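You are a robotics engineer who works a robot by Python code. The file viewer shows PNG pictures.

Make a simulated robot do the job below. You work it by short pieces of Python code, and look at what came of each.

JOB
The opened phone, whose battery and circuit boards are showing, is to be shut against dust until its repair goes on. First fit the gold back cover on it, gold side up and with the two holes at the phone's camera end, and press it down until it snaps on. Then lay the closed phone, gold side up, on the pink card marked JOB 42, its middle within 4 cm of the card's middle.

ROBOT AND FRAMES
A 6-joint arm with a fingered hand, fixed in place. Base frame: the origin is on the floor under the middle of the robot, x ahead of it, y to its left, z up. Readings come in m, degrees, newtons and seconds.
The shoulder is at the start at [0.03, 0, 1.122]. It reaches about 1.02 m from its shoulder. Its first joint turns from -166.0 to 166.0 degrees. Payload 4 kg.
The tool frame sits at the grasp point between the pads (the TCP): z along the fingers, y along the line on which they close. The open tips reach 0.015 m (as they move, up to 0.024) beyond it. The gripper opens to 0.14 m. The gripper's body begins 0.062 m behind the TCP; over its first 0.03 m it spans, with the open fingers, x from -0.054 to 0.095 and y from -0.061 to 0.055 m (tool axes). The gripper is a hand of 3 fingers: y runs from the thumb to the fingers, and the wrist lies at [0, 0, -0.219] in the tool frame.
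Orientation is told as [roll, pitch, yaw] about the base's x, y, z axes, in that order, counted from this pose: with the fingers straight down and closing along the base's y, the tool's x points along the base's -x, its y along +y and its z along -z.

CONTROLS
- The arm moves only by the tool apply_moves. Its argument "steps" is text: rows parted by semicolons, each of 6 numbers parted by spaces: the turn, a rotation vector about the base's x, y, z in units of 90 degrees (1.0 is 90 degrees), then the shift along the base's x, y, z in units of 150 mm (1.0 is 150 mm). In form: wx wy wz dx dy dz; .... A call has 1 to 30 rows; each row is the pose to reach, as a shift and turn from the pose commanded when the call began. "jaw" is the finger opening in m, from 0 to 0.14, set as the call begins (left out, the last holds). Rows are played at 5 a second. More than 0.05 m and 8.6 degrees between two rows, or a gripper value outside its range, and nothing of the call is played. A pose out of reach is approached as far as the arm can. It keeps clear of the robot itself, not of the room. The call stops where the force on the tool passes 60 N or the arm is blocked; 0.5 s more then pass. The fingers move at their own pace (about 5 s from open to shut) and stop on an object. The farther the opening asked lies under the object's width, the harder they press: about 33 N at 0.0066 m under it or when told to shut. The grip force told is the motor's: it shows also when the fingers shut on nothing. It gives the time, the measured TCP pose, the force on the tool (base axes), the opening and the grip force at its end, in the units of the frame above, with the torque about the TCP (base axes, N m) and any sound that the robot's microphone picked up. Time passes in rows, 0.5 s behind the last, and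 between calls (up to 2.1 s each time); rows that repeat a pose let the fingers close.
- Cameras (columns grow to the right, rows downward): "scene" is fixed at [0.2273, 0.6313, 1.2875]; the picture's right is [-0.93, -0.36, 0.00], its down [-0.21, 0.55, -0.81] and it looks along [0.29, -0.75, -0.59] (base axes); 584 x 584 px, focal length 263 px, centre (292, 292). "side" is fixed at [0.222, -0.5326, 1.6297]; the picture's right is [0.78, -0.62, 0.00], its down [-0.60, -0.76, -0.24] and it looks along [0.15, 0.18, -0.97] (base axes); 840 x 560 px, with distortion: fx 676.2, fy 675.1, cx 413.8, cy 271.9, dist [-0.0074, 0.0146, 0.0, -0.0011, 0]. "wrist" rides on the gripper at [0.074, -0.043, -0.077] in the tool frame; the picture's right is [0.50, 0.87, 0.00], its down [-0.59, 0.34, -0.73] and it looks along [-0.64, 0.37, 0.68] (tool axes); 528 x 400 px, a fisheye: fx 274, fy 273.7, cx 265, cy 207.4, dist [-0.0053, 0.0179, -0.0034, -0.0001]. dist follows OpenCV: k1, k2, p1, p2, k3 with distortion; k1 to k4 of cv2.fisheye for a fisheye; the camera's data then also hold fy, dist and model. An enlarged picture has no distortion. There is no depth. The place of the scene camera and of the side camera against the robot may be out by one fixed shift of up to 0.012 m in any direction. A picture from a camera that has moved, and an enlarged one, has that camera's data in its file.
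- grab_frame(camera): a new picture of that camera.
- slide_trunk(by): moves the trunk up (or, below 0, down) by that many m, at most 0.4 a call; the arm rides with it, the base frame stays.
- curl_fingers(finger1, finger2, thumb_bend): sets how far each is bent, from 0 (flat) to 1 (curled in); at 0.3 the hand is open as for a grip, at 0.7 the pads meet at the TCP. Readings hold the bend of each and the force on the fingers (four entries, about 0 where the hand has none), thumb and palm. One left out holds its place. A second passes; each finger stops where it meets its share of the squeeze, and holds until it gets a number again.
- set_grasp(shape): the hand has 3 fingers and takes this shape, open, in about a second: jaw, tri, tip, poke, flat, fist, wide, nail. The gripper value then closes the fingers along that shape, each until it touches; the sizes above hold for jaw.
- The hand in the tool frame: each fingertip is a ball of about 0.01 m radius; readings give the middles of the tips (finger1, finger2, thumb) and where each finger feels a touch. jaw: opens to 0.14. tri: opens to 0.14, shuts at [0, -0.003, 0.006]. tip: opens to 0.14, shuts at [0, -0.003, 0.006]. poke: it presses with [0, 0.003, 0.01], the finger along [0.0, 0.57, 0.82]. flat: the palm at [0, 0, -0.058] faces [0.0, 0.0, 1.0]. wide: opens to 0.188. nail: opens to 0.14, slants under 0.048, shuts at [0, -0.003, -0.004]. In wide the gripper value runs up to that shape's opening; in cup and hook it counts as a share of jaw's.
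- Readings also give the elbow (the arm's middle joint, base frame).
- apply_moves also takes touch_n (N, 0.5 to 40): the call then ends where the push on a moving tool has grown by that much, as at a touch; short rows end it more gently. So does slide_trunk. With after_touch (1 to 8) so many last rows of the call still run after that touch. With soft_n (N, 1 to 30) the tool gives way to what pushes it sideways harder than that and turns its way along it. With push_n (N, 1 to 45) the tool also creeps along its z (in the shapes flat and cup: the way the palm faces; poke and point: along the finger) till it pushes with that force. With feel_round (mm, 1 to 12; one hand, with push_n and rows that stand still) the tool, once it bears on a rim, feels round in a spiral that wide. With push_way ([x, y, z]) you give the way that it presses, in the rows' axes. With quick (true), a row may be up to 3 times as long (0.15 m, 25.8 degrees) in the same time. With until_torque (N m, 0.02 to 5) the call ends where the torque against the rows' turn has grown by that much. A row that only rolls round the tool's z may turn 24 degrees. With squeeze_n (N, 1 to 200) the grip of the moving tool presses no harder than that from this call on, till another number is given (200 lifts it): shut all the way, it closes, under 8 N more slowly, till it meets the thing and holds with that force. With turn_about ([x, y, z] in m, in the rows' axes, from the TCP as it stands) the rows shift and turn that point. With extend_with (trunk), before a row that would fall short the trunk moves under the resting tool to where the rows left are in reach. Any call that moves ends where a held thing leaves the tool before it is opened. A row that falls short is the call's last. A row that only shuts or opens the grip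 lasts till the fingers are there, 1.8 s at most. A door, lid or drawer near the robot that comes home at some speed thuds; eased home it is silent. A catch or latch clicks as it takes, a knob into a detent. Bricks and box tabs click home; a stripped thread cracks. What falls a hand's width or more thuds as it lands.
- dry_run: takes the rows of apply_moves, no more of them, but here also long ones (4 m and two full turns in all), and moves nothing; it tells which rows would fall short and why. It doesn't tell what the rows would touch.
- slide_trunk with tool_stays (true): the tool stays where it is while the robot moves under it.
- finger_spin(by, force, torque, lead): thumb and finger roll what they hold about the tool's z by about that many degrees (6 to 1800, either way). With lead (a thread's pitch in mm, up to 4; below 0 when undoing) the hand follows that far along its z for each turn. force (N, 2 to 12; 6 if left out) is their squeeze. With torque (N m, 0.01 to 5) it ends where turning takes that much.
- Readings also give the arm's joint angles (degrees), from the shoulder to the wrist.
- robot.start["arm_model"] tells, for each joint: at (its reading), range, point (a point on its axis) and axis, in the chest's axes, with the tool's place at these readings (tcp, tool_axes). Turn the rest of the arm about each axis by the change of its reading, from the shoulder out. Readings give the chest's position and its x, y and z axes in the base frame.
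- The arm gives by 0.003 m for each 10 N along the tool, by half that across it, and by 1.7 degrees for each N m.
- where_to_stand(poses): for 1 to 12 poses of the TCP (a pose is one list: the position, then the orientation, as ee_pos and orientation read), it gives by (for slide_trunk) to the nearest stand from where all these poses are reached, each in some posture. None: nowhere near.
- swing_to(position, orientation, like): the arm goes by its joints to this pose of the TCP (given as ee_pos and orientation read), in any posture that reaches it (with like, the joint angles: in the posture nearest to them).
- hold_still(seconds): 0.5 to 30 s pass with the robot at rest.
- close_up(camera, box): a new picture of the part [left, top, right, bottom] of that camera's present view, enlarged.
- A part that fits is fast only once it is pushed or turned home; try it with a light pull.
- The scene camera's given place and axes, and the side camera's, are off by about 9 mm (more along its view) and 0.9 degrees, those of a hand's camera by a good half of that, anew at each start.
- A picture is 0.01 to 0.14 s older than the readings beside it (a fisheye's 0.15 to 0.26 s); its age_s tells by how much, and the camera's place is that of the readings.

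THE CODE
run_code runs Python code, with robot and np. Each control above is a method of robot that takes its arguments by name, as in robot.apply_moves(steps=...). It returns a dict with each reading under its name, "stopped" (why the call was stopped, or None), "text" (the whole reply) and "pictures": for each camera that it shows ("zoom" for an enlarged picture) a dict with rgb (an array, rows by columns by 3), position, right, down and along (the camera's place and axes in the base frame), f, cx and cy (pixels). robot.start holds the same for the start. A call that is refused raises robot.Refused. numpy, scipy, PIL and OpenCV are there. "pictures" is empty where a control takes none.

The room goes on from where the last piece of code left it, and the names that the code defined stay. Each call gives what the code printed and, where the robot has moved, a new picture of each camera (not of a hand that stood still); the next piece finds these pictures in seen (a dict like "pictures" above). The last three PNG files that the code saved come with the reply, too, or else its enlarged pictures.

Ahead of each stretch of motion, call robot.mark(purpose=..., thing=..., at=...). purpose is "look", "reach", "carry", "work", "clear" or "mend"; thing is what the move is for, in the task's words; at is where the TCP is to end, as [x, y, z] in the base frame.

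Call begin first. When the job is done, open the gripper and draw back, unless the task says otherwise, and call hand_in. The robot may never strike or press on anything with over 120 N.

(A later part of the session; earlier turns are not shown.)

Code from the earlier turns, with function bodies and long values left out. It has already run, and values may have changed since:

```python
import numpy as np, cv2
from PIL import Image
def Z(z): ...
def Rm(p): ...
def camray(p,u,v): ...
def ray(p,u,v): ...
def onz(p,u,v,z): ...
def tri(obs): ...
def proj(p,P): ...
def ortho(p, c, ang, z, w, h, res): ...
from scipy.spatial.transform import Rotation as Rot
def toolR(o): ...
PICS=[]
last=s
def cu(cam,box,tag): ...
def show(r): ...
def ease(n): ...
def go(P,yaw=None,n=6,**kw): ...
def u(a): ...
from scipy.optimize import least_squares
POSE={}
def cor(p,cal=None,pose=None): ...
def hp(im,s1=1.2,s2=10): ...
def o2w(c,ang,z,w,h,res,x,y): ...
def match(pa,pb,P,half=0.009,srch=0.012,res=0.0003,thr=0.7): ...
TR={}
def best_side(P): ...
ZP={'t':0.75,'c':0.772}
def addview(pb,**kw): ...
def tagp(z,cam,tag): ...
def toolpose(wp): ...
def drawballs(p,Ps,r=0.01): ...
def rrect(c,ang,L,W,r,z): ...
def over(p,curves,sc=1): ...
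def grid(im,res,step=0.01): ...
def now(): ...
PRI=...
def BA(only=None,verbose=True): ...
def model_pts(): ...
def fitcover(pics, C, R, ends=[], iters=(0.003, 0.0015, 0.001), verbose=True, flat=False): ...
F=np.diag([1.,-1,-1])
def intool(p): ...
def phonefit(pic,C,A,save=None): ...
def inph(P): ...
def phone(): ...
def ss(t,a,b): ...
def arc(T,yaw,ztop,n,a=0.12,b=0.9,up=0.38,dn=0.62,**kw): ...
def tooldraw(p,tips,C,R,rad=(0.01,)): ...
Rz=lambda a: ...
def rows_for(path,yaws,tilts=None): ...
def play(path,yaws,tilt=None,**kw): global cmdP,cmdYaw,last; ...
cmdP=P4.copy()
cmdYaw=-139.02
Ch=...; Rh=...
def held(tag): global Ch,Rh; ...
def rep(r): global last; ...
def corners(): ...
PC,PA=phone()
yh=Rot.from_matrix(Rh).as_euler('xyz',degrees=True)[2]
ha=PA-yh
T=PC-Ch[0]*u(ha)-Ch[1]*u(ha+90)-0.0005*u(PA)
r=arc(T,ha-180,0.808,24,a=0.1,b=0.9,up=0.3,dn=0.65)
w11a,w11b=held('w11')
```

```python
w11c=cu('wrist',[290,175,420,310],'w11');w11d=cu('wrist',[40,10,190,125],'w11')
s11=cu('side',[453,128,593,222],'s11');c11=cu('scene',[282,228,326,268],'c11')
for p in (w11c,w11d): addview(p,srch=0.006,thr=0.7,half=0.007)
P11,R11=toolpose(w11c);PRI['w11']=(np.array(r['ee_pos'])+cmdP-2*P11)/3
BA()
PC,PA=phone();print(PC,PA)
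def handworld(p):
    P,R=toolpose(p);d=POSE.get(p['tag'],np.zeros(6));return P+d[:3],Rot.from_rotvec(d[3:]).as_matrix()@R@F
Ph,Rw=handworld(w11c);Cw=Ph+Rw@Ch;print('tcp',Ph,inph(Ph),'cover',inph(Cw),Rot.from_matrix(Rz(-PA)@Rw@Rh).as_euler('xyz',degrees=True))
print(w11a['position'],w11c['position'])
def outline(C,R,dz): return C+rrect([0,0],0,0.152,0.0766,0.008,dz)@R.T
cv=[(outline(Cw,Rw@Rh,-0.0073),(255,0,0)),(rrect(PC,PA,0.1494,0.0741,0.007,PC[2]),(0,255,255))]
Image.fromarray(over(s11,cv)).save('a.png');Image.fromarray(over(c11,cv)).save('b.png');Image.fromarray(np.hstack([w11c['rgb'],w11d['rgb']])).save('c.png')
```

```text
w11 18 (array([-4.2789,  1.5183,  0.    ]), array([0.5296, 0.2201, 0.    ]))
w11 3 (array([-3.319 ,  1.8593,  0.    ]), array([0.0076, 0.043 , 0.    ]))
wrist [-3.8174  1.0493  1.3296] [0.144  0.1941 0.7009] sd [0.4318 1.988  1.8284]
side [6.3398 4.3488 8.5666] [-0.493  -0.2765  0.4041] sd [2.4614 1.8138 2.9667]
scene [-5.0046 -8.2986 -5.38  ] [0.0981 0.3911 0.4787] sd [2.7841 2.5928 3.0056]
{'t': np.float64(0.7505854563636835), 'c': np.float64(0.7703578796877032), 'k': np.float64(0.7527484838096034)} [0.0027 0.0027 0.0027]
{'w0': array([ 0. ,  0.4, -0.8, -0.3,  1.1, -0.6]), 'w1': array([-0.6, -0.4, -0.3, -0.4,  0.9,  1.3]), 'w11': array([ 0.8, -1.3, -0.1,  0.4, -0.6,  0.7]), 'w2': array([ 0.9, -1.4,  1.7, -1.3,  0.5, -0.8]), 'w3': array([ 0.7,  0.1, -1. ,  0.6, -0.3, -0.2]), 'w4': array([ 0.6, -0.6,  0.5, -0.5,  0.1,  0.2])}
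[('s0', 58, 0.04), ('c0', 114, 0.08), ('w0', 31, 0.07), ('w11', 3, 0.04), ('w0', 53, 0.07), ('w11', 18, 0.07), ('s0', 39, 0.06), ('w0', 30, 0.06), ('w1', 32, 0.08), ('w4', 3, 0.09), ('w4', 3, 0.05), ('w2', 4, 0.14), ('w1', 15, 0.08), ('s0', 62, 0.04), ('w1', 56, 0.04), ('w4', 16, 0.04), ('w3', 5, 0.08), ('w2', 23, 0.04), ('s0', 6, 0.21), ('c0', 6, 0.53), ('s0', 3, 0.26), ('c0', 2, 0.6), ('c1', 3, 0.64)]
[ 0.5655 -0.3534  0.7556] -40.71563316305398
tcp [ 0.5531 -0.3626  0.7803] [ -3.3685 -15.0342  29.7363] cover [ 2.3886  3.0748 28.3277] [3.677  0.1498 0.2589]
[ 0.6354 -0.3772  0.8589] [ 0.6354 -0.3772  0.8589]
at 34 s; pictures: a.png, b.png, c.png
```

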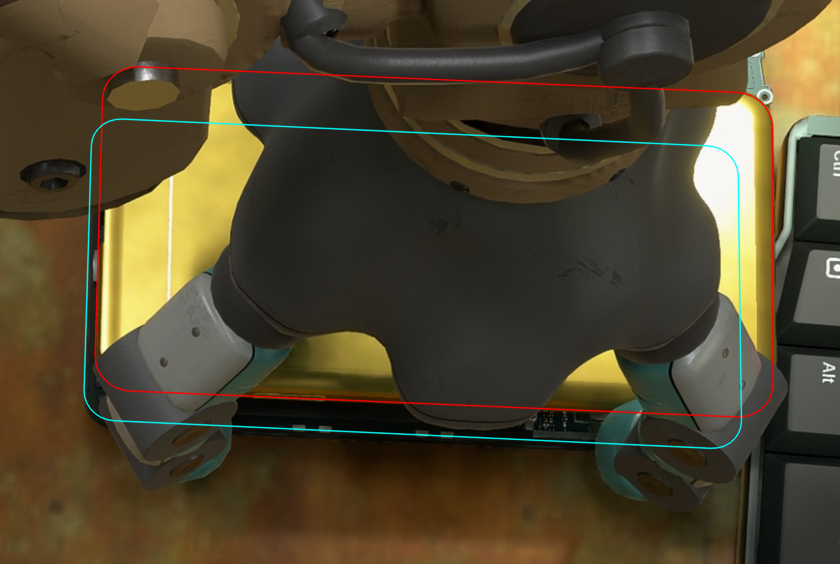

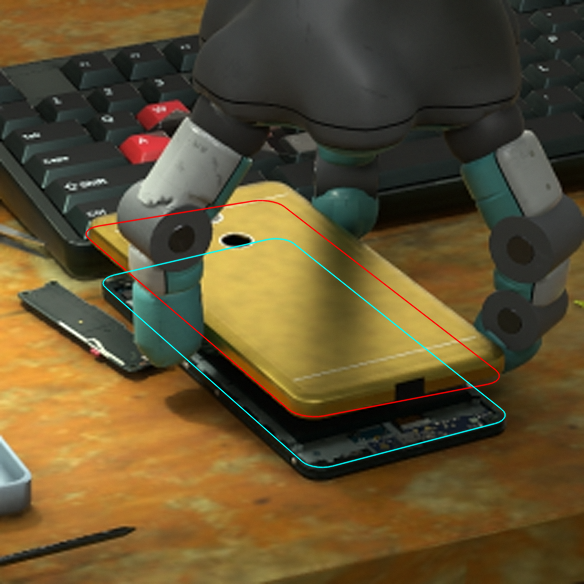

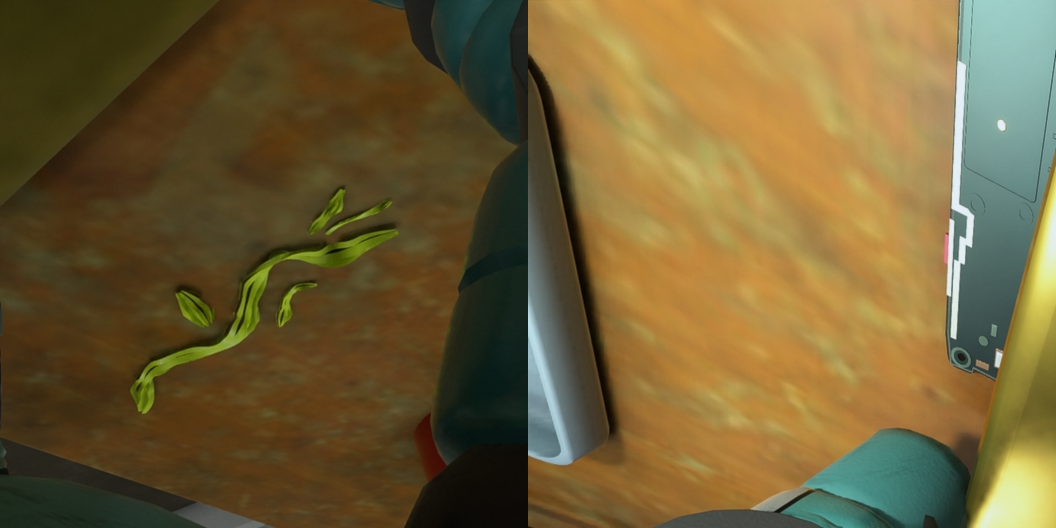

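```python
Cs,Rs=fitcover([cor(w11a),cor(w11b),cor(s11)],Cw,Rw@Rh,iters=(0.0012,))
print(inph(Cs),[inph(onz(cor(s11),*xy,Cw[2])) for xy in ((170,237),)])
d=-0.0029*u(PA)-0.0035*u(PA+90)
h=[0.45,0.9,1,1,1,1];v=[0.02,0.12,0.35,0.65,0.9,1]
r=play([cmdP+d*a+np.array([0,0,-0.0105*b]) for a,b in zip(h,v)],[cmdYaw-0.25*a for a in h])
def where(tag):
    a,b=held(tag);corners()
    c=cu('wrist',[290,175,420,310],tag);d=cu('wrist',[40,10,190,125],tag)
    P,R=toolpose(c);PRI[tag]=(np.array(last['ee_pos'])-P)/2
    for p in (c,d): addview(p,srch=0.005,thr=0.7,half=0.007)
    obs=[(TR[k]['P'] if 'P' in TR[k] else onz(cor(t['obs'][0][0]),*t['obs'][0][1:],ZP['t']),o) for k,t in TR.items() for o in t['obs'] if o[0] is c or o[0] is d]
    def f(x):
        e=[]
        for P_,(p,uu,vv) in obs:
            o,dd=ray(cor(p,pose={tag:x}),uu,vv);e+=list(np.cross(P_-o,dd)/0.0002)
        return np.r_[e,(x[:3]-PRI[tag])/0.0008,x[3:]/0.0018]
    so=least_squares(f,np.zeros(6),loss='soft_l1',x_scale=0.001);POSE[tag]=so.x;print(so.x*1000)
    Ph,Rw=handworld(c);Cw=Ph+Rw@Ch;print('tcp',Ph,inph(Ph),'cover',inph(Cw),'rim',inph(Cw-0.0073*(Rw@Rh)[:,2]),Rot.from_matrix(Rz(-PA)@Rw@Rh).as_euler('xyz',degrees=True))
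    s_=cu('side',[453,128,593,222],'s');c_=cu('scene',[282,228,326,268],'c')
    cv=[(outline(Cw,Rw@Rh,-0.0073),(255,0,0)),(rrect(PC,PA,0.1494,0.0741,0.007,PC[2]),(0,255,255))]
    Image.fromarray(np.vstack([over(s_,cv)[100:520],s_['rgb'][100:520]])).save('a.png');Image.fromarray(c_['rgb']).save('b.png');Image.fromarray(np.hstack([a['rgb'],b['rgb']])).save('c.png')
    return Cw,Rw@Rh
Cw,Rcw=where('w12')
```

```text
n [19 24 27 47] med 0.0151931563725415 dr [-0.0139 -0.017 ] C [ 0.5696 -0.3522  0.7792] rpy [  3.7091   0.1945 -40.2701]
[ 2.3752  3.6448 28.6496] [array([-58.1034,  -1.7741,  28.3277])]
time_s: 35.6
ee_pos: [0.549, -0.3644, 0.7699]
orientation: [-0.2, 0.3, 139.2]
force: [-1.0, 0.0, -0.1]
wrist_torque: [0.0, 0.02, 0.0]
opening: 0.0912
gripper_force: 10.8
bend: [0.41, 0.41, 0.38]
finger forces: [4.5, 5.8, 0.0, 0.0, 10.4, 0.0]
fingertips: [[0.0526, 0.0304, 0.0035], [-0.0545, 0.0315, 0.004], [0.0002, -0.0611, 0.0069]]
touch: [[0.0536, 0.024, 0.0031], [-0.0543, 0.0229, 0.0037], [-0.0002, -0.0533, 0.0068]]
joint angles: [35.2, 67.3, 0.0, 144.3, 0.2, 89.6, 95.7] 

n [19 24 28 33] med 0.010997334319506655 dr [-0.003  -0.0093] C [ 0.0048  0.0145 -0.0012] rpy [-1.2185  0.2864 -1.1075]
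top z at thumb,f1,f2 (mm) [np.float64(-2.01), np.float64(-0.64), np.float64(-0.14)]
w12 3 (array([4.0546, 1.6443, 0.    ]), array([0.2386, 0.0687, 0.    ]))
w12 4 (array([ 2.4203, -0.6737,  0.    ]), array([0.2707, 0.1933, 0.    ]))
[-2.0383 -0.9262  1.7836  0.4605  0.3129  1.4979]
tcp [ 0.5476 -0.3636  0.7712] [ -6.874  -19.3812  20.593 ] cover [-2.0313 -4.8854 19.4486] rim [-2.0169 -5.0187 12.1498] [-1.0435 -0.1363 -1.2908]
at 36 s; pictures: scene, wrist, side, a.png, b.png, c.png
```

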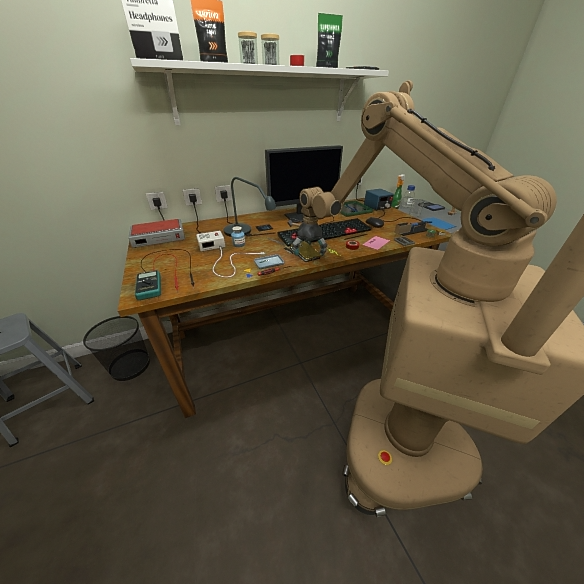

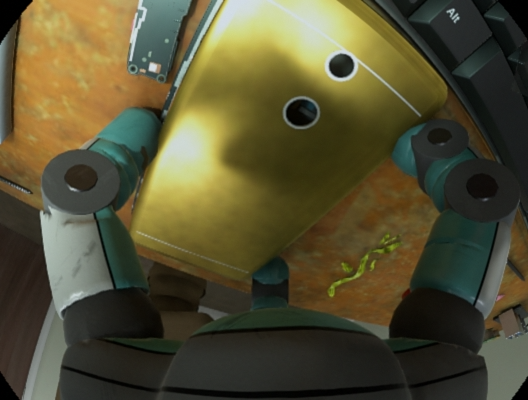

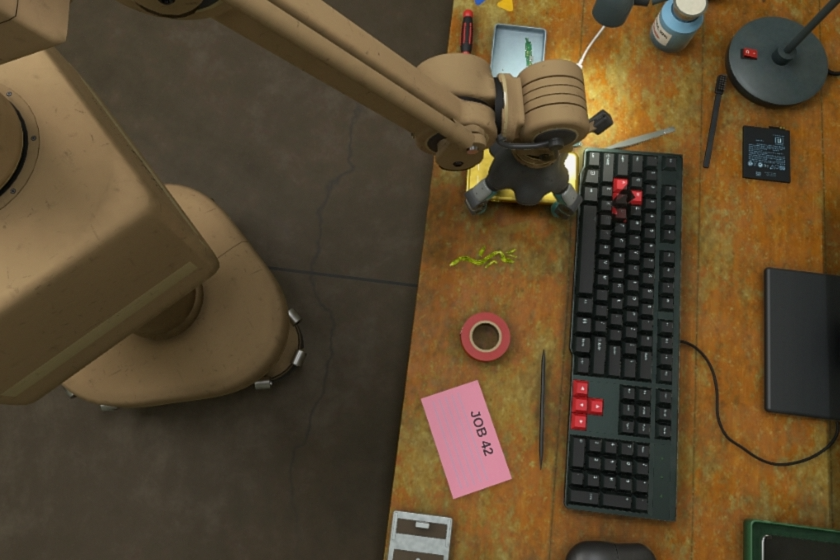

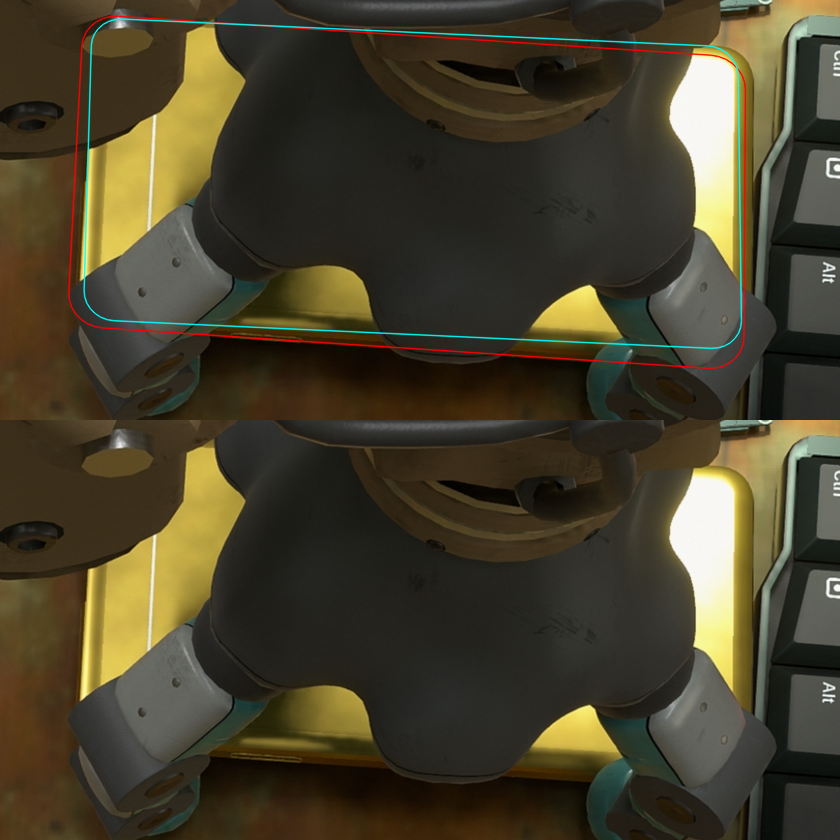

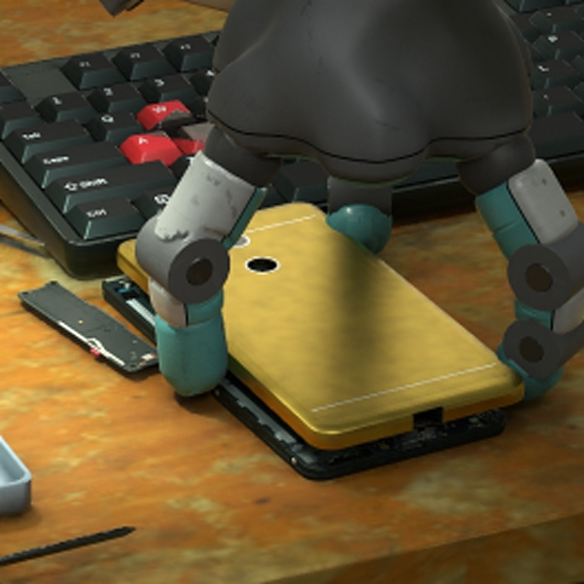

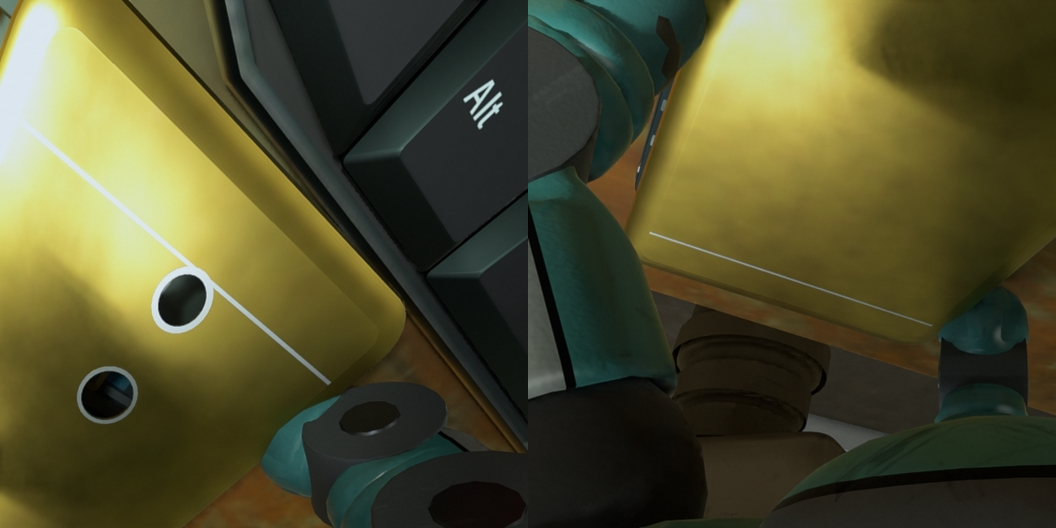

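```python
def reg(tag,pics,srch=(0.009,0.003)):
    for sr in srch:
        for p in pics: addview(p,srch=sr,thr=0.68,half=0.007)
        obs=[(onz(cor(t['obs'][0][0]),*t['obs'][0][1:],ZP['t']),o) for k,t in TR.items() for o in t['obs'] if any(o[0] is p for p in pics)]
        def f(x):
            e=[];qs={id(p):cor(p,pose={tag:x}) for p in pics}
            for P_,(p,uu,vv) in obs:
                o,dd=ray(qs[id(p)],uu,vv);e+=list(np.cross(P_-o,dd)/0.00015)
            return np.r_[e,(x[:3]-PRI[tag])/0.0008,x[3:]/0.0018]
        so=least_squares(f,np.zeros(6),loss='soft_l1',x_scale=0.001);POSE[tag]=so.x
    print(so.x*1000,np.median(abs(so.fun)))
def where(tag):
    a,b=held(tag);corners()
    c=cu('wrist',[290,175,420,310],tag);d=cu('wrist',[40,10,190,125],tag)
    s_=cu('side',[453,128,593,222],'s');c_=cu('scene',[282,228,326,268],'c')
    print([toolpose(p)[0] for p in (a,b,c,d)])
    P,R=toolpose(c);PRI[tag]=(np.array(last['ee_pos'])-P)/2
    reg(tag,(c,d))
    Ph,Rw=handworld(c);Cw=Ph+Rw@Ch;print('tcp',Ph,inph(Ph),'cover',inph(Cw),'rim',inph(Cw-0.0073*(Rw@Rh)[:,2]),Rot.from_matrix(Rz(-PA)@Rw@Rh).as_euler('xyz',degrees=True))
    cv=[(outline(Cw,Rw@Rh,-0.0073),(255,0,0)),(rrect(PC,PA,0.1494,0.0741,0.007,PC[2]),(0,255,255))]
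    Image.fromarray(over(s_,cv)[100:520]).save('a.png');Image.fromarray(np.hstack([c_['rgb'],over(c_,cv)])).save('b.png');Image.fromarray(np.hstack([a['rgb'],b['rgb'],d['rgb']])).save('c.png')
    return Cw,Rw@Rh
Cw,Rcw=where('w13')
```

```text
n [19 24 28 33] med 0.009866467762376692 dr [-0.0027 -0.0093] C [ 0.0048  0.0145 -0.0012] rpy [-1.2148  0.2859 -1.1083]
top z at thumb,f1,f2 (mm) [np.float64(-2.0), np.float64(-0.64), np.float64(-0.14)]
[array([ 0.5497, -0.3627,  0.7694]), array([ 0.5497, -0.3627,  0.7694]), array([ 0.5497, -0.3627,  0.7694]), array([ 0.5497, -0.3627,  0.7694])]
w13 13 (array([6.211 , 1.6617, 0.    ]), array([1.0195, 0.4188, 0.    ]))
w13 4 (array([ 2.4238, -0.6777,  0.    ]), array([0.264 , 0.1924, 0.    ]))
w13 13 (array([0.0309, 0.0023, 0.    ]), array([0.1815, 0.1441, 0.    ]))
w13 4 (array([0.0054, 0.0202, 0.    ]), array([0.0294, 0.0233, 0.    ]))
[-2.1462 -1.0849  1.7929  1.2069 -0.2569  1.083 ] 0.22886812709737211
tcp [ 0.5475 -0.3638  0.7712] [ -6.8522 -19.5719  20.6023] cover [-2.0033 -5.076  19.4715] rim [-1.9893 -5.202  12.1726] [-0.9861 -0.1324 -1.3155]
at 36 s; pictures: a.png, b.png, c.png
```

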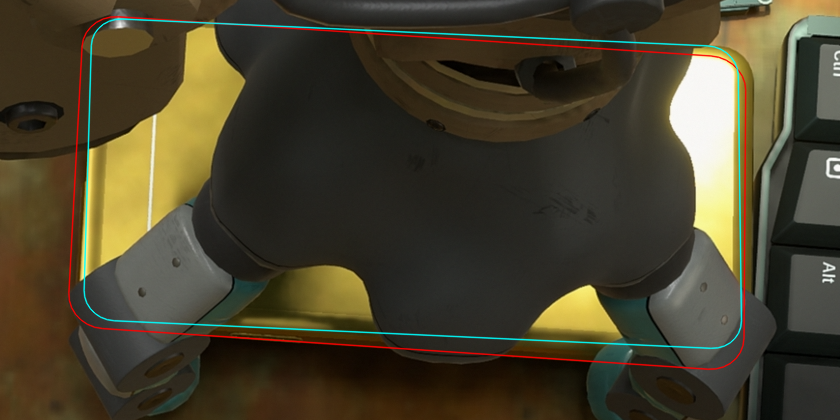

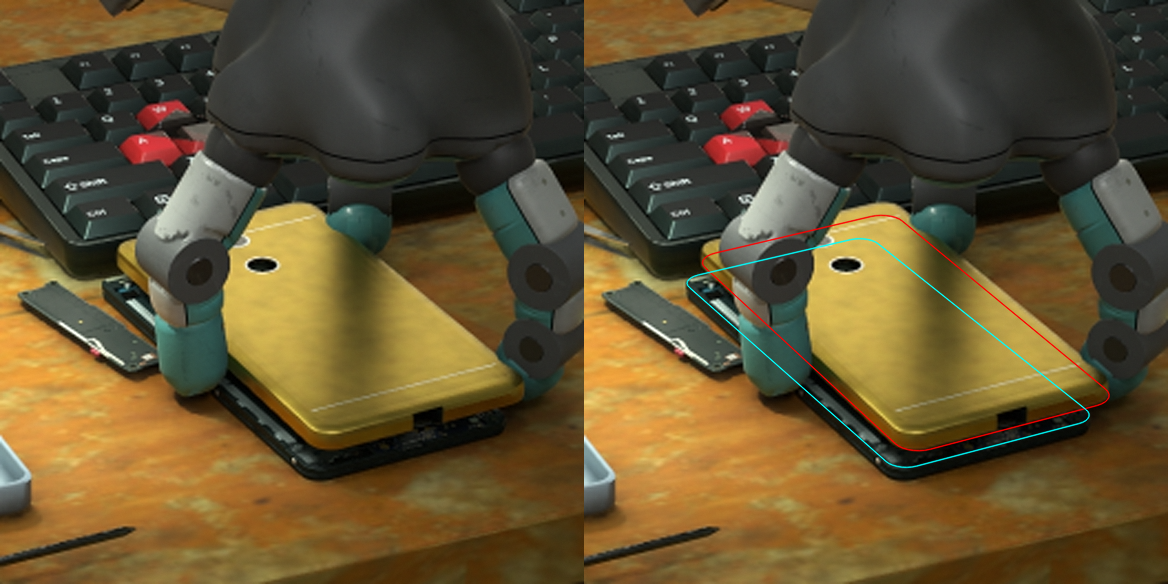

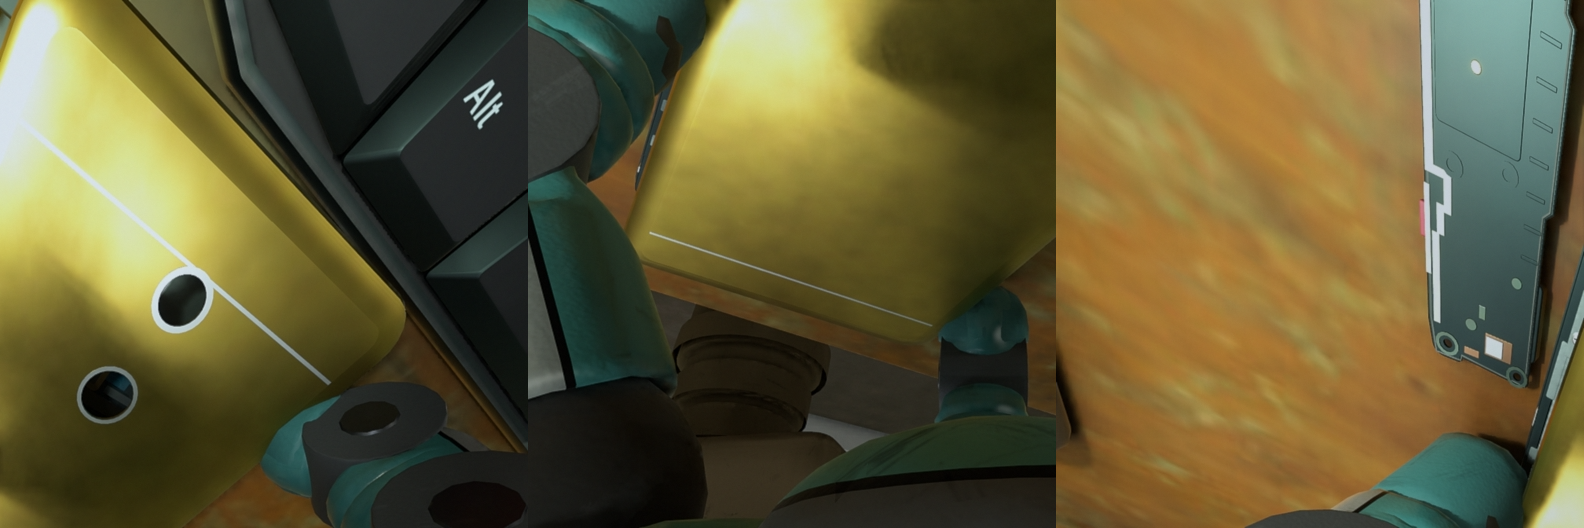

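```python
s13,c13=PICS[-2],PICS[-1]
def palm(sp,ztcp):
    # hand's shift since s11, from marks on its back
    out=[]
    for x,y,h in ((592,265,0.085),(440,222,0.10),(470,415,0.062)):
        a=cv2.cvtColor(s11['rgb'],cv2.COLOR_RGB2GRAY);b=cv2.cvtColor(sp['rgb'],cv2.COLOR_RGB2GRAY)
        a=hp(a,1.2,8);b=hp(b,1.2,8);k=26 if x==592 else 16
        if x==470: continue
        S=cv2.matchTemplate(b[y-k:y+k+90,x-k-50:x+k+20],a[y-k:y+k,x-k:x+k],cv2.TM_CCOEFF_NORMED);j,i=np.unravel_index(S.argmax(),S.shape)
        P0=handworld(w11c)[0];d=onz(cor(sp),x-50+i,y+j,ztcp+h)-onz(cor(s11),x,y,P0[2]+h);out.append(P0+d);print('palm',S.max().round(2),inph(P0+d))
    return out[0]
def fit2(sp,cp,C,R,edges,pts):
    # edges: (u,v,axis,value,dz) in the side picture; pts: (u,v,[x,y]) in the scene picture
    def f(x):
        R2=R@Rot.from_rotvec(x[3:]).as_matrix();e=[]
        def loc(p,uu,vv,dz):
            o,d=ray(cor(p),uu,vv);o=(o-C-x[:3])@R2;d=d@R2;return o+d*(dz-o[2])/d[2]
        for uu,vv,ax,val,dz in edges: e.append((loc(sp,uu,vv,dz)[ax]-val)/0.0002)
        for uu,vv,xy in pts: e+=list((proj(cor(cp),C+x[:3]+R2@np.r_[xy,0])[0]-[uu,vv])/1.0)
        return np.r_[e,x[3:5]/0.03]
    so=least_squares(f,np.zeros(6),x_scale=0.001);C=C+so.x[:3];R=R@Rot.from_rotvec(so.x[3:]).as_matrix()
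    print('cover',inph(C),Rot.from_matrix(Rz(-PA)@R).as_euler('xyz',degrees=True),so.fun.round(1));return C,R
Pp=palm(s13,0.7698)
_=fit2(s13,c13,Cw,Rcw,[(154,215,0,-0.0606,0),(149,330,0,-0.0606,0),(752,250,0,0.0751,0),(700,146,1,0.0369,0),(215,435,1,-0.0383,-0.0073),(580,461,1,-0.0383,-0.0073)],[(311,411,[-0.0606,0.0336]),(496,368,[-0.0606,-0.0336]),(262,265,[0.0359,0.0005]),(312,217,[0.0606,-0.0336])])
print(inph(cmdP),cmdYaw+180-PA)
```

```text
palm 0.97 [ -6.2944 -19.0616  19.2145]
palm 0.97 [ -6.1598 -18.5942  19.2145]
cover [-0.708  -4.6285 17.8665] [-0.0356 -0.1538 -1.3053] [ 0.9  1.7 -0.8 -0.   2.1  0.2 -1.  -0.3 -2.2 -1.6 -2.6  0.2  1.1 -0.1
  0.6 -0. ]
[ -6.5208 -19.9672  18.9145] -0.143129412214563
at 36 s; pictures: none, as the robot has not moved
```

```python
r=go(cmdP+0.0003*u(PA)+0.0027*u(PA+90)+np.array([0,0,-0.003]),cmdYaw+0.6,n=3)
Cw,Rcw=where('w14');s14,c14=PICS[-2],PICS[-1]
Pp=palm(s14,r['ee_pos'][2])
```

```text
time_s: 36.4
ee_pos: [0.5499, -0.3631, 0.7692]
orientation: [-0.2, 0.2, 139.6]
force: [1.1, 0.4, -0.1]
wrist_torque: [-0.01, -0.01, -0.01]
opening: 0.0908
gripper_force: 10.1
bend: [0.42, 0.41, 0.38]
finger forces: [4.0, 5.8, 0.0, 0.0, 10.3, 0.0]
fingertips: [[0.0526, 0.0304, 0.0035], [-0.0545, 0.0315, 0.004], [0.0002, -0.0611, 0.0069]]
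touch: [[0.0528, 0.0253, 0.0029], [-0.0539, 0.023, 0.0044], [0.0002, -0.0528, 0.0069]]
joint angles: [35.0, 67.6, 0.0, 144.4, 0.2, 89.6, 95.4] 

n [19 24 28 33] med 0.011714056190673117 dr [-0.0015 -0.0149] C [ 0.0047  0.014  -0.0012] rpy [-1.0984  0.2562 -1.4678]
top z at thumb,f1,f2 (mm) [np.float64(-1.87), np.float64(-0.64), np.float64(-0.19)]
[array([ 0.5493, -0.3614,  0.7673]), array([ 0.5493, -0.3614,  0.7673]), array([ 0.5493, -0.3614,  0.7673]), array([ 0.5493, -0.3614,  0.7673])]
w14 15 (array([2.0369, 1.2045, 0.    ]), array([0.647 , 0.2943, 0.    ]))
w14 4 (array([0.0913, 0.5665, 0.    ]), array([0.1317, 0.1354, 0.    ]))
w14 15 (array([0.0048, 0.0162, 0.    ]), array([0.1701, 0.1469, 0.    ]))
w14 4 (array([-0.0066,  0.0344,  0.    ]), array([0.0244, 0.0233, 0.    ]))
[-0.156  -1.4358  1.1166 -0.5438  0.0372 -2.5435] 0.24341301485422917
tcp [ 0.5492 -0.3628  0.7684] [ -6.2075 -17.7869  17.8421] cover [-1.5716 -3.7327 16.7663] rim [-1.5556 -3.8422  9.4671] [-0.8565 -0.1451 -1.3451]
palm 0.98 [ -6.5779 -17.3144  18.6145]
palm 0.98 [ -6.4706 -17.2903  18.6145]
at 36 s; pictures: scene, wrist, side, a.png, b.png, c.png
```

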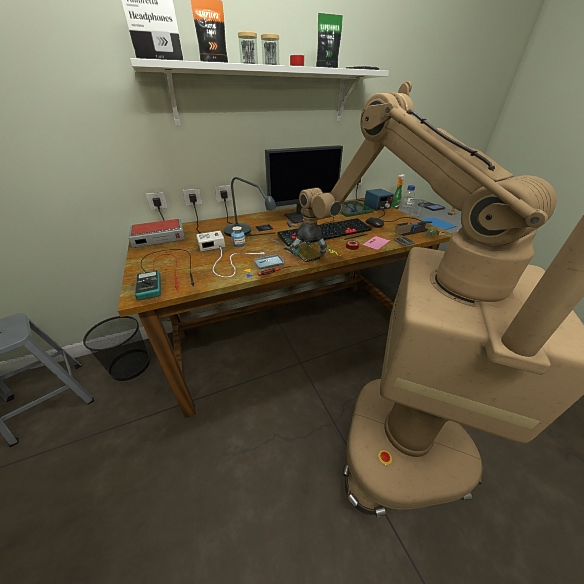

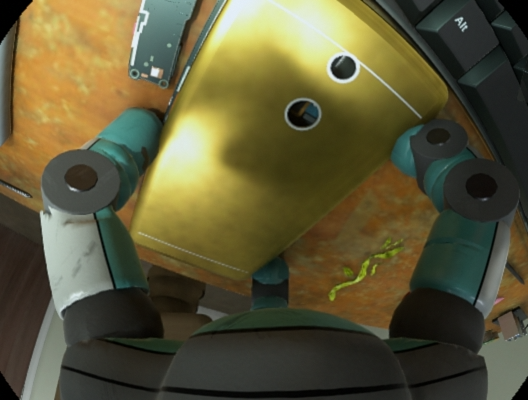

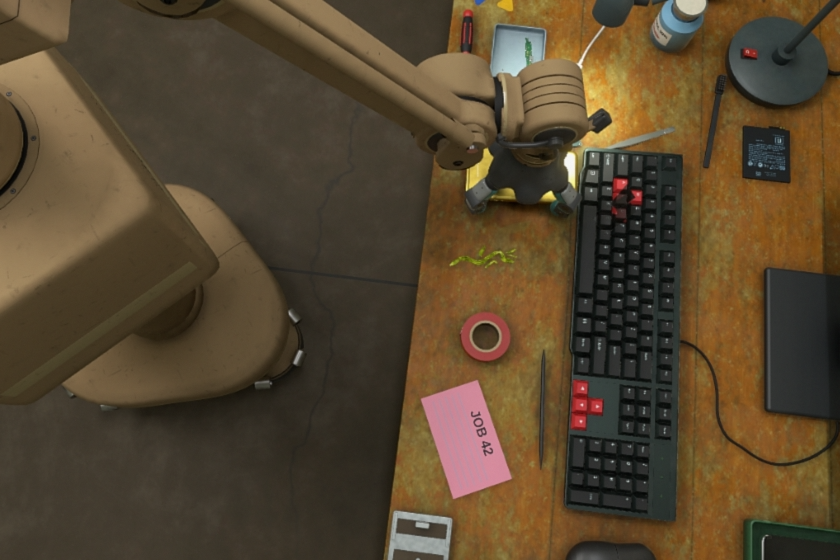

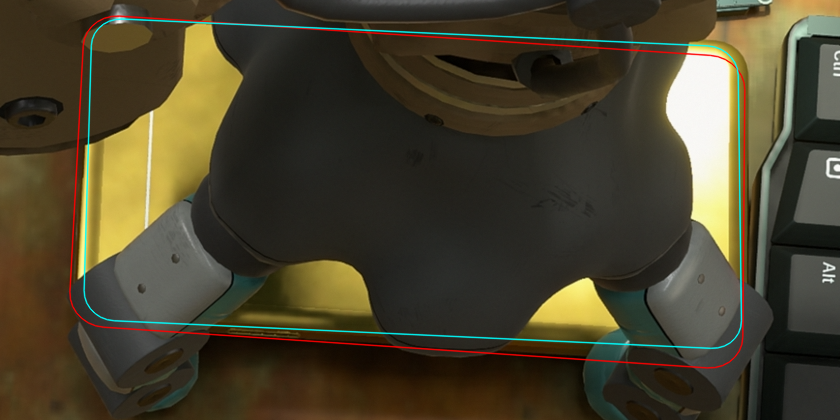

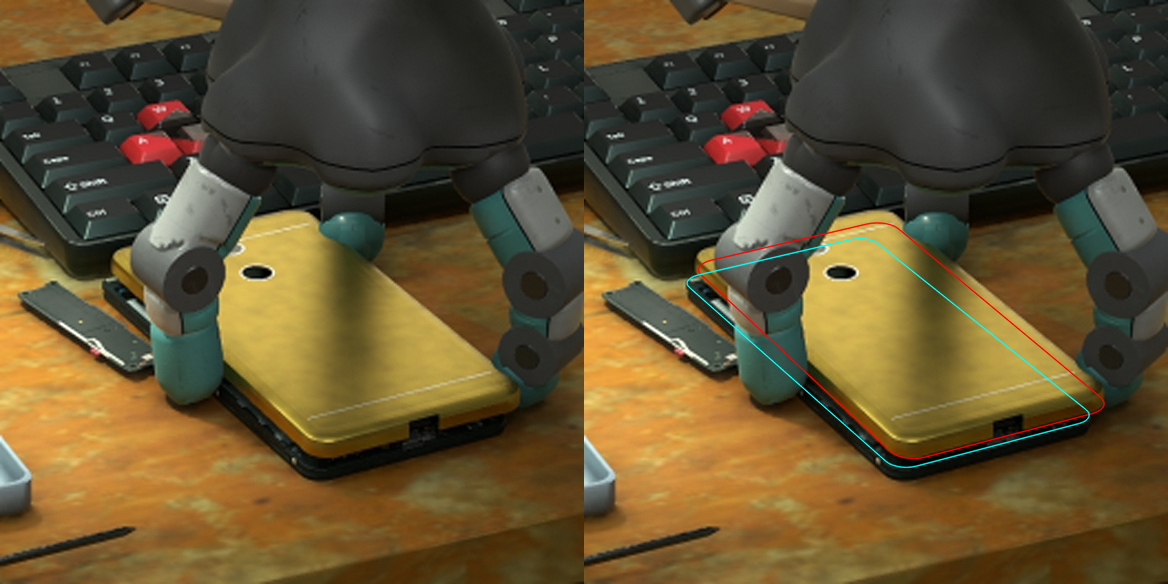

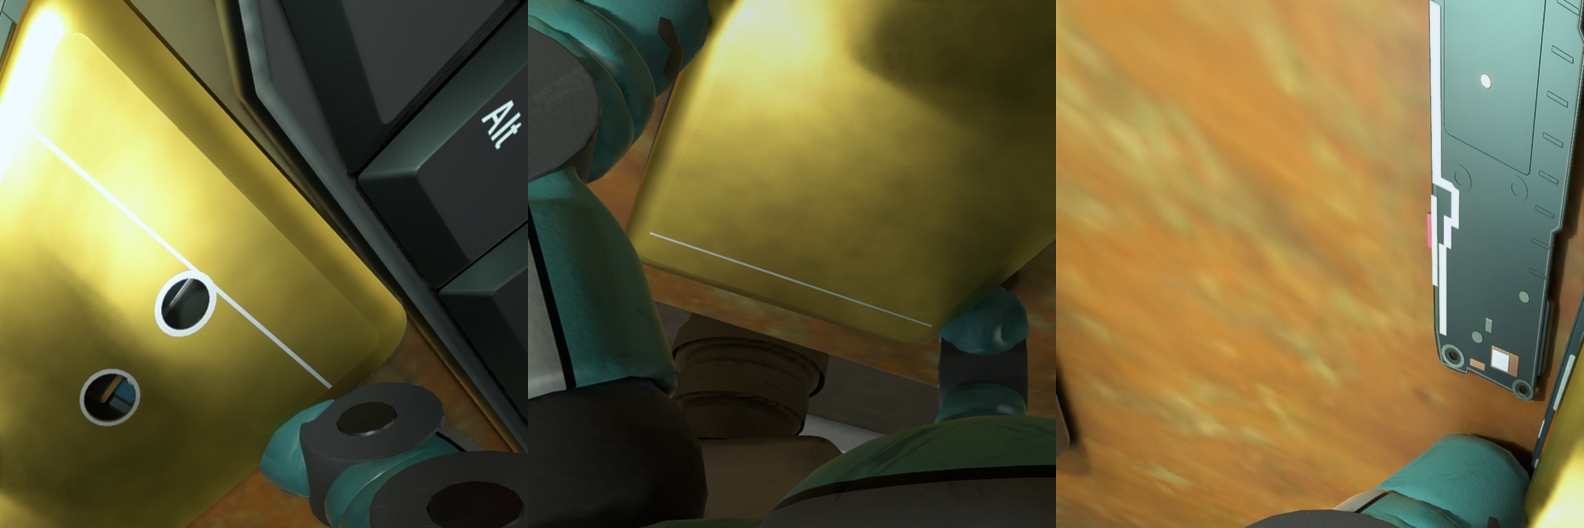

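```python
r=rep(robot.curl_fingers(finger1=0.425,finger2=0.42,thumb_bend=0.385))
Cw,Rcw=where('w15');s15,c15=PICS[-2],PICS[-1]
Pp=palm(s15,r['ee_pos'][2])
```

```text
time_s: 37.7
ee_pos: [0.55, -0.3629, 0.7692]
orientation: [-0.2, 0.2, 139.6]
force: [0.0, 0.7, -0.6]
mean force: [-0.45, 0.13, 1.25]
wrist_torque: [0.0, -0.01, 0.01]
opening: 0.0935
gripper_force: 0.3
shape: fingers
bend: [0.42, 0.42, 0.38]
finger forces: [0.0, 0.0, 0.1, 0.1, 0.4, 0.0]
fingertips: [[0.0506, 0.0291, 0.0058], [-0.0505, 0.0302, 0.0036], [0.0001, -0.0676, 0.005]]
touch: [-, -, [-0.0014, -0.0583, 0.0099]]
joint angles: [34.9, 67.7, 0.0, 144.4, 0.2, 89.7, 95.4] 

n [ 3  1 24] med 0.013224474874971859 dr [ 0.0777 -0.0703] C [ 0.0038  0.0117 -0.0015] rpy [-1.339   0.3844 -0.3892]
top z at thumb,f1,f2 (mm) [np.float64(-2.31), np.float64(-0.87), np.float64(-0.2)]
[array([ 0.5497, -0.3613,  0.7672]), array([ 0.5497, -0.3613,  0.7672]), array([ 0.5497, -0.3613,  0.7672]), array([ 0.5497, -0.3613,  0.7672])]
w15 16 (array([0.9243, 0.9438, 0.    ]), array([0.5106, 0.2062, 0.    ]))
w15 3 (array([0.0103, 0.3791, 0.    ]), array([0.062 , 0.0355, 0.    ]))
w15 16 (array([0.0221, 0.0002, 0.    ]), array([0.1506, 0.1194, 0.    ]))
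w15 3 (array([0.0022, 0.0706, 0.    ]), array([0.0213, 0.028 , 0.    ]))
[ 0.1196 -0.7059  0.4194  0.0998  1.0464  0.4278] 0.1626788551313078
tcp [ 0.5498 -0.362   0.7676] [ -6.2708 -16.7408  16.9896] cover [-2.5352 -4.9713 15.592 ] rim [-2.5445 -5.1155  8.2934] [-1.1322  0.0712 -0.0961]
palm 0.97 [ -6.3743 -16.8703  18.6145]
palm 0.96 [ -6.2744 -16.8528  18.6145]
at 38 s; pictures: scene, wrist, side, a.png, b.png, c.png
```

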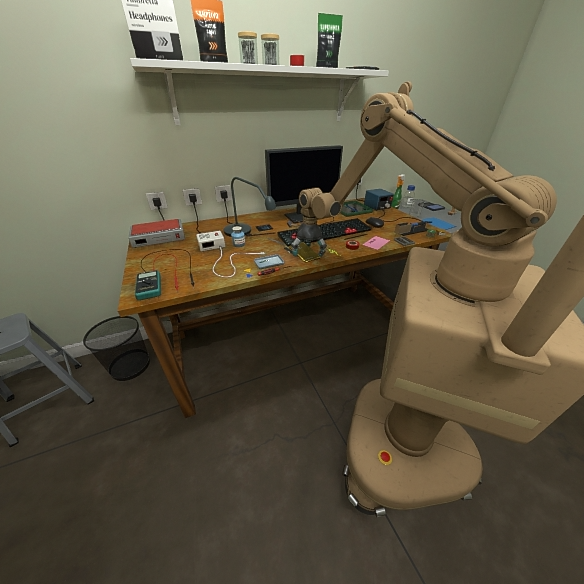

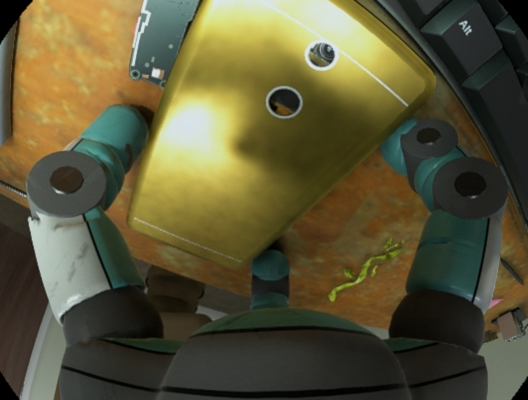

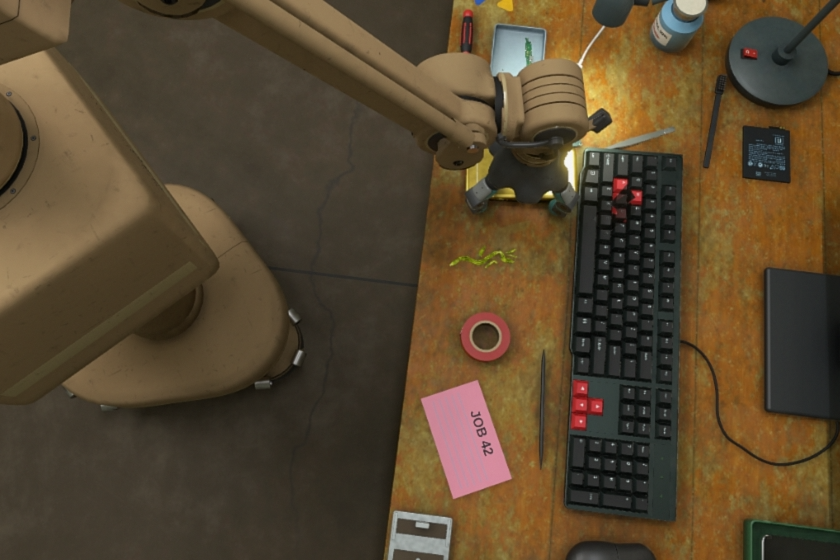

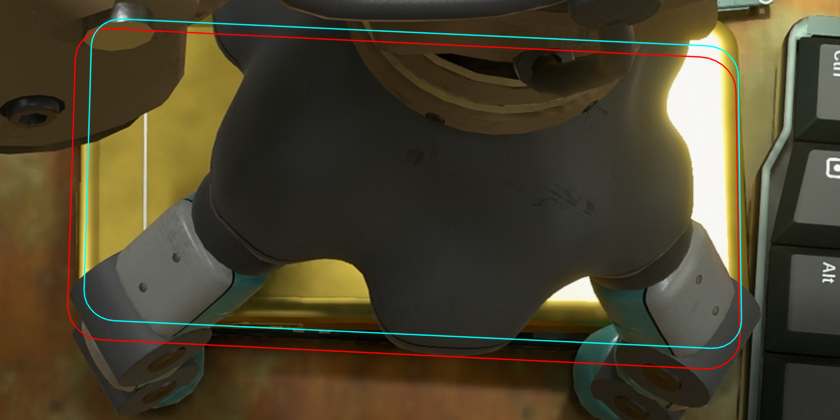

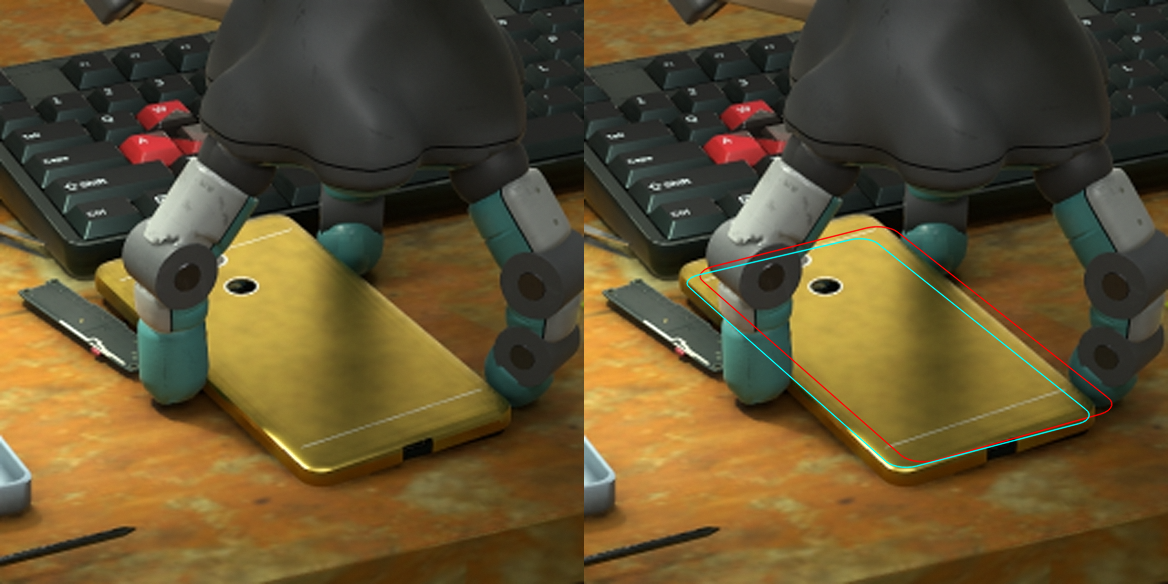

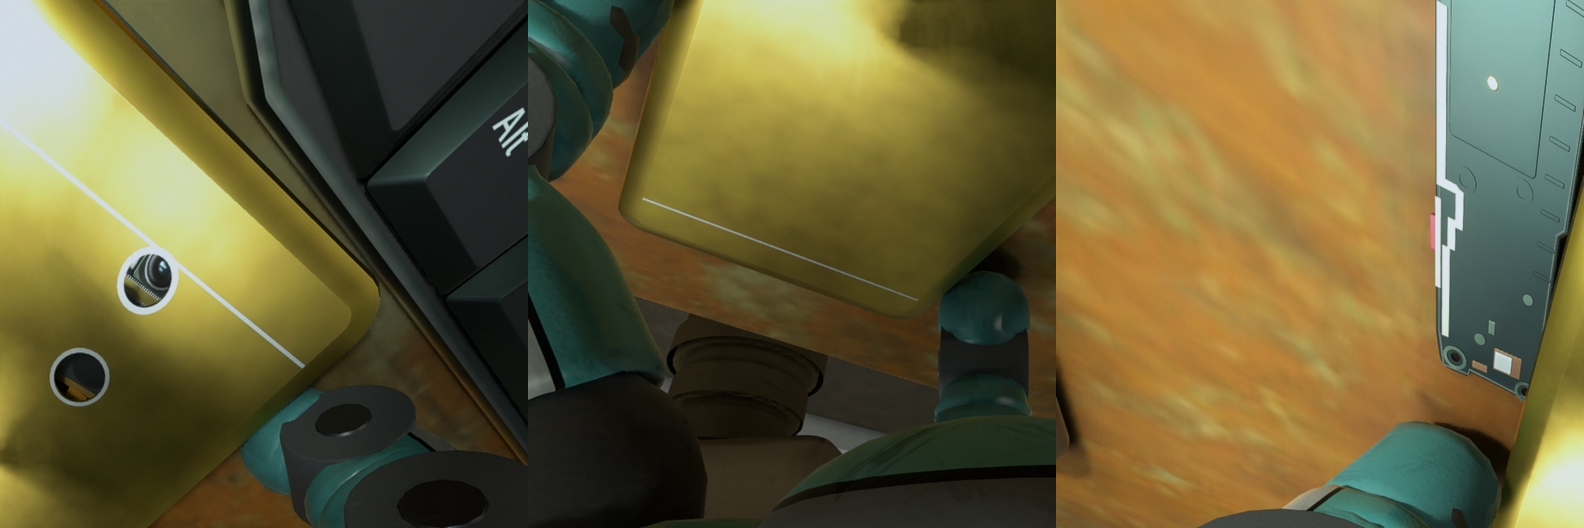

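```python
FE={'small':[0.0561,0.0002,0],'big':[0.0359,0.0005,0],'tr':[0.0606,-0.0336,0],'tl':[0.0606,0.0336,0],'bl':[-0.0606,0.0336,0],'br':[-0.0606,-0.0336,0]}
def pnp(obs,C,R):
    def f(x):
        R2=R@Rot.from_rotvec(x[3:]).as_matrix();return np.concatenate([proj(q,C+x[:3]+R2@np.array(FE[n]))[0]-[a,b] for q,n,a,b in obs])
    so=least_squares(f,np.zeros(6),x_scale=0.001);print(so.fun.round(1));return C+so.x[:3],R@Rot.from_rotvec(so.x[3:]).as_matrix()
a,b=[p for p in PICS if p['tag']=='w15'][:2];qa,qb=intool(a),intool(b)
Ch,Rh=pnp([(qa,'small',148,281),(qa,'big',80,377),(qa,'tr',304,366),(qb,'bl',115,199),(qb,'br',390,300)],Ch,Rh)
print(Ch,Rot.from_matrix(Rh).as_euler('xyz',degrees=True))
Ch,Rh=fitcover([qa,qb],Ch,Rh,iters=(0.0012,0.001),ends=[(qb,115,199,FE['bl']),(qb,390,300,FE['br']),(qa,304,366,FE['tr'])])
Ph,Rw=handworld(a);Cw=Ph+Rw@Ch;Rcw=Rw@Rh
def report(C,R):
    print('cover',inph(C).round(1),Rot.from_matrix(Rz(-PA)@R).as_euler('xyz',degrees=True).round(2))
    for sx in (1,-1):
        for sy in (1,-1): print(' rim corner',sx,sy,(inph(C+R@np.array([0.072*sx,0.0383*sy,-0.0073]))-[72*sx,38.3*sy,0]).round(1))
report(Cw,Rcw)
cv=[(outline(Cw,Rcw,-0.0073),(255,0,0)),(rrect(PC,PA,0.1494,0.0741,0.007,PC[2]),(0,255,255))]
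sz=cu('side',[490,180,560,215],'s');cz=cu('scene',[300,246,324,266],'c')
Image.fromarray(over(s15,cv)[100:520]).save('a.png');Image.fromarray((255*(sz['rgb']/255.)**0.6).astype(np.uint8)).save('b.png');Image.fromarray(cz['rgb']).save('c.png')
```

```text
[ 0.2 -0.3 -0.   0.7 -0.1 -0.3  0.3 -0.  -0.5  0. ]
[ 0.0039  0.0195 -0.0061] [-3.2226 -1.9312 -0.1352]
n [19 24 26 33 18] med 0.020542819211252783 dr [-0.0132 -0.0106] C [ 0.0038  0.0196 -0.006 ] rpy [-3.373  -2.1285 -0.0505]
cover [-2.6  2.9 11. ] [-3.17 -2.44  0.23]
 rim corner 1 1 [-2.4  2.7  4.7]
 rim corner 1 -1 [-2.3  2.8  8.9]
 rim corner -1 1 [-2.3  2.1 -1.4]
 rim corner -1 -1 [-2.1  2.3  2.8]
at 38 s; pictures: a.png, b.png, c.png
```

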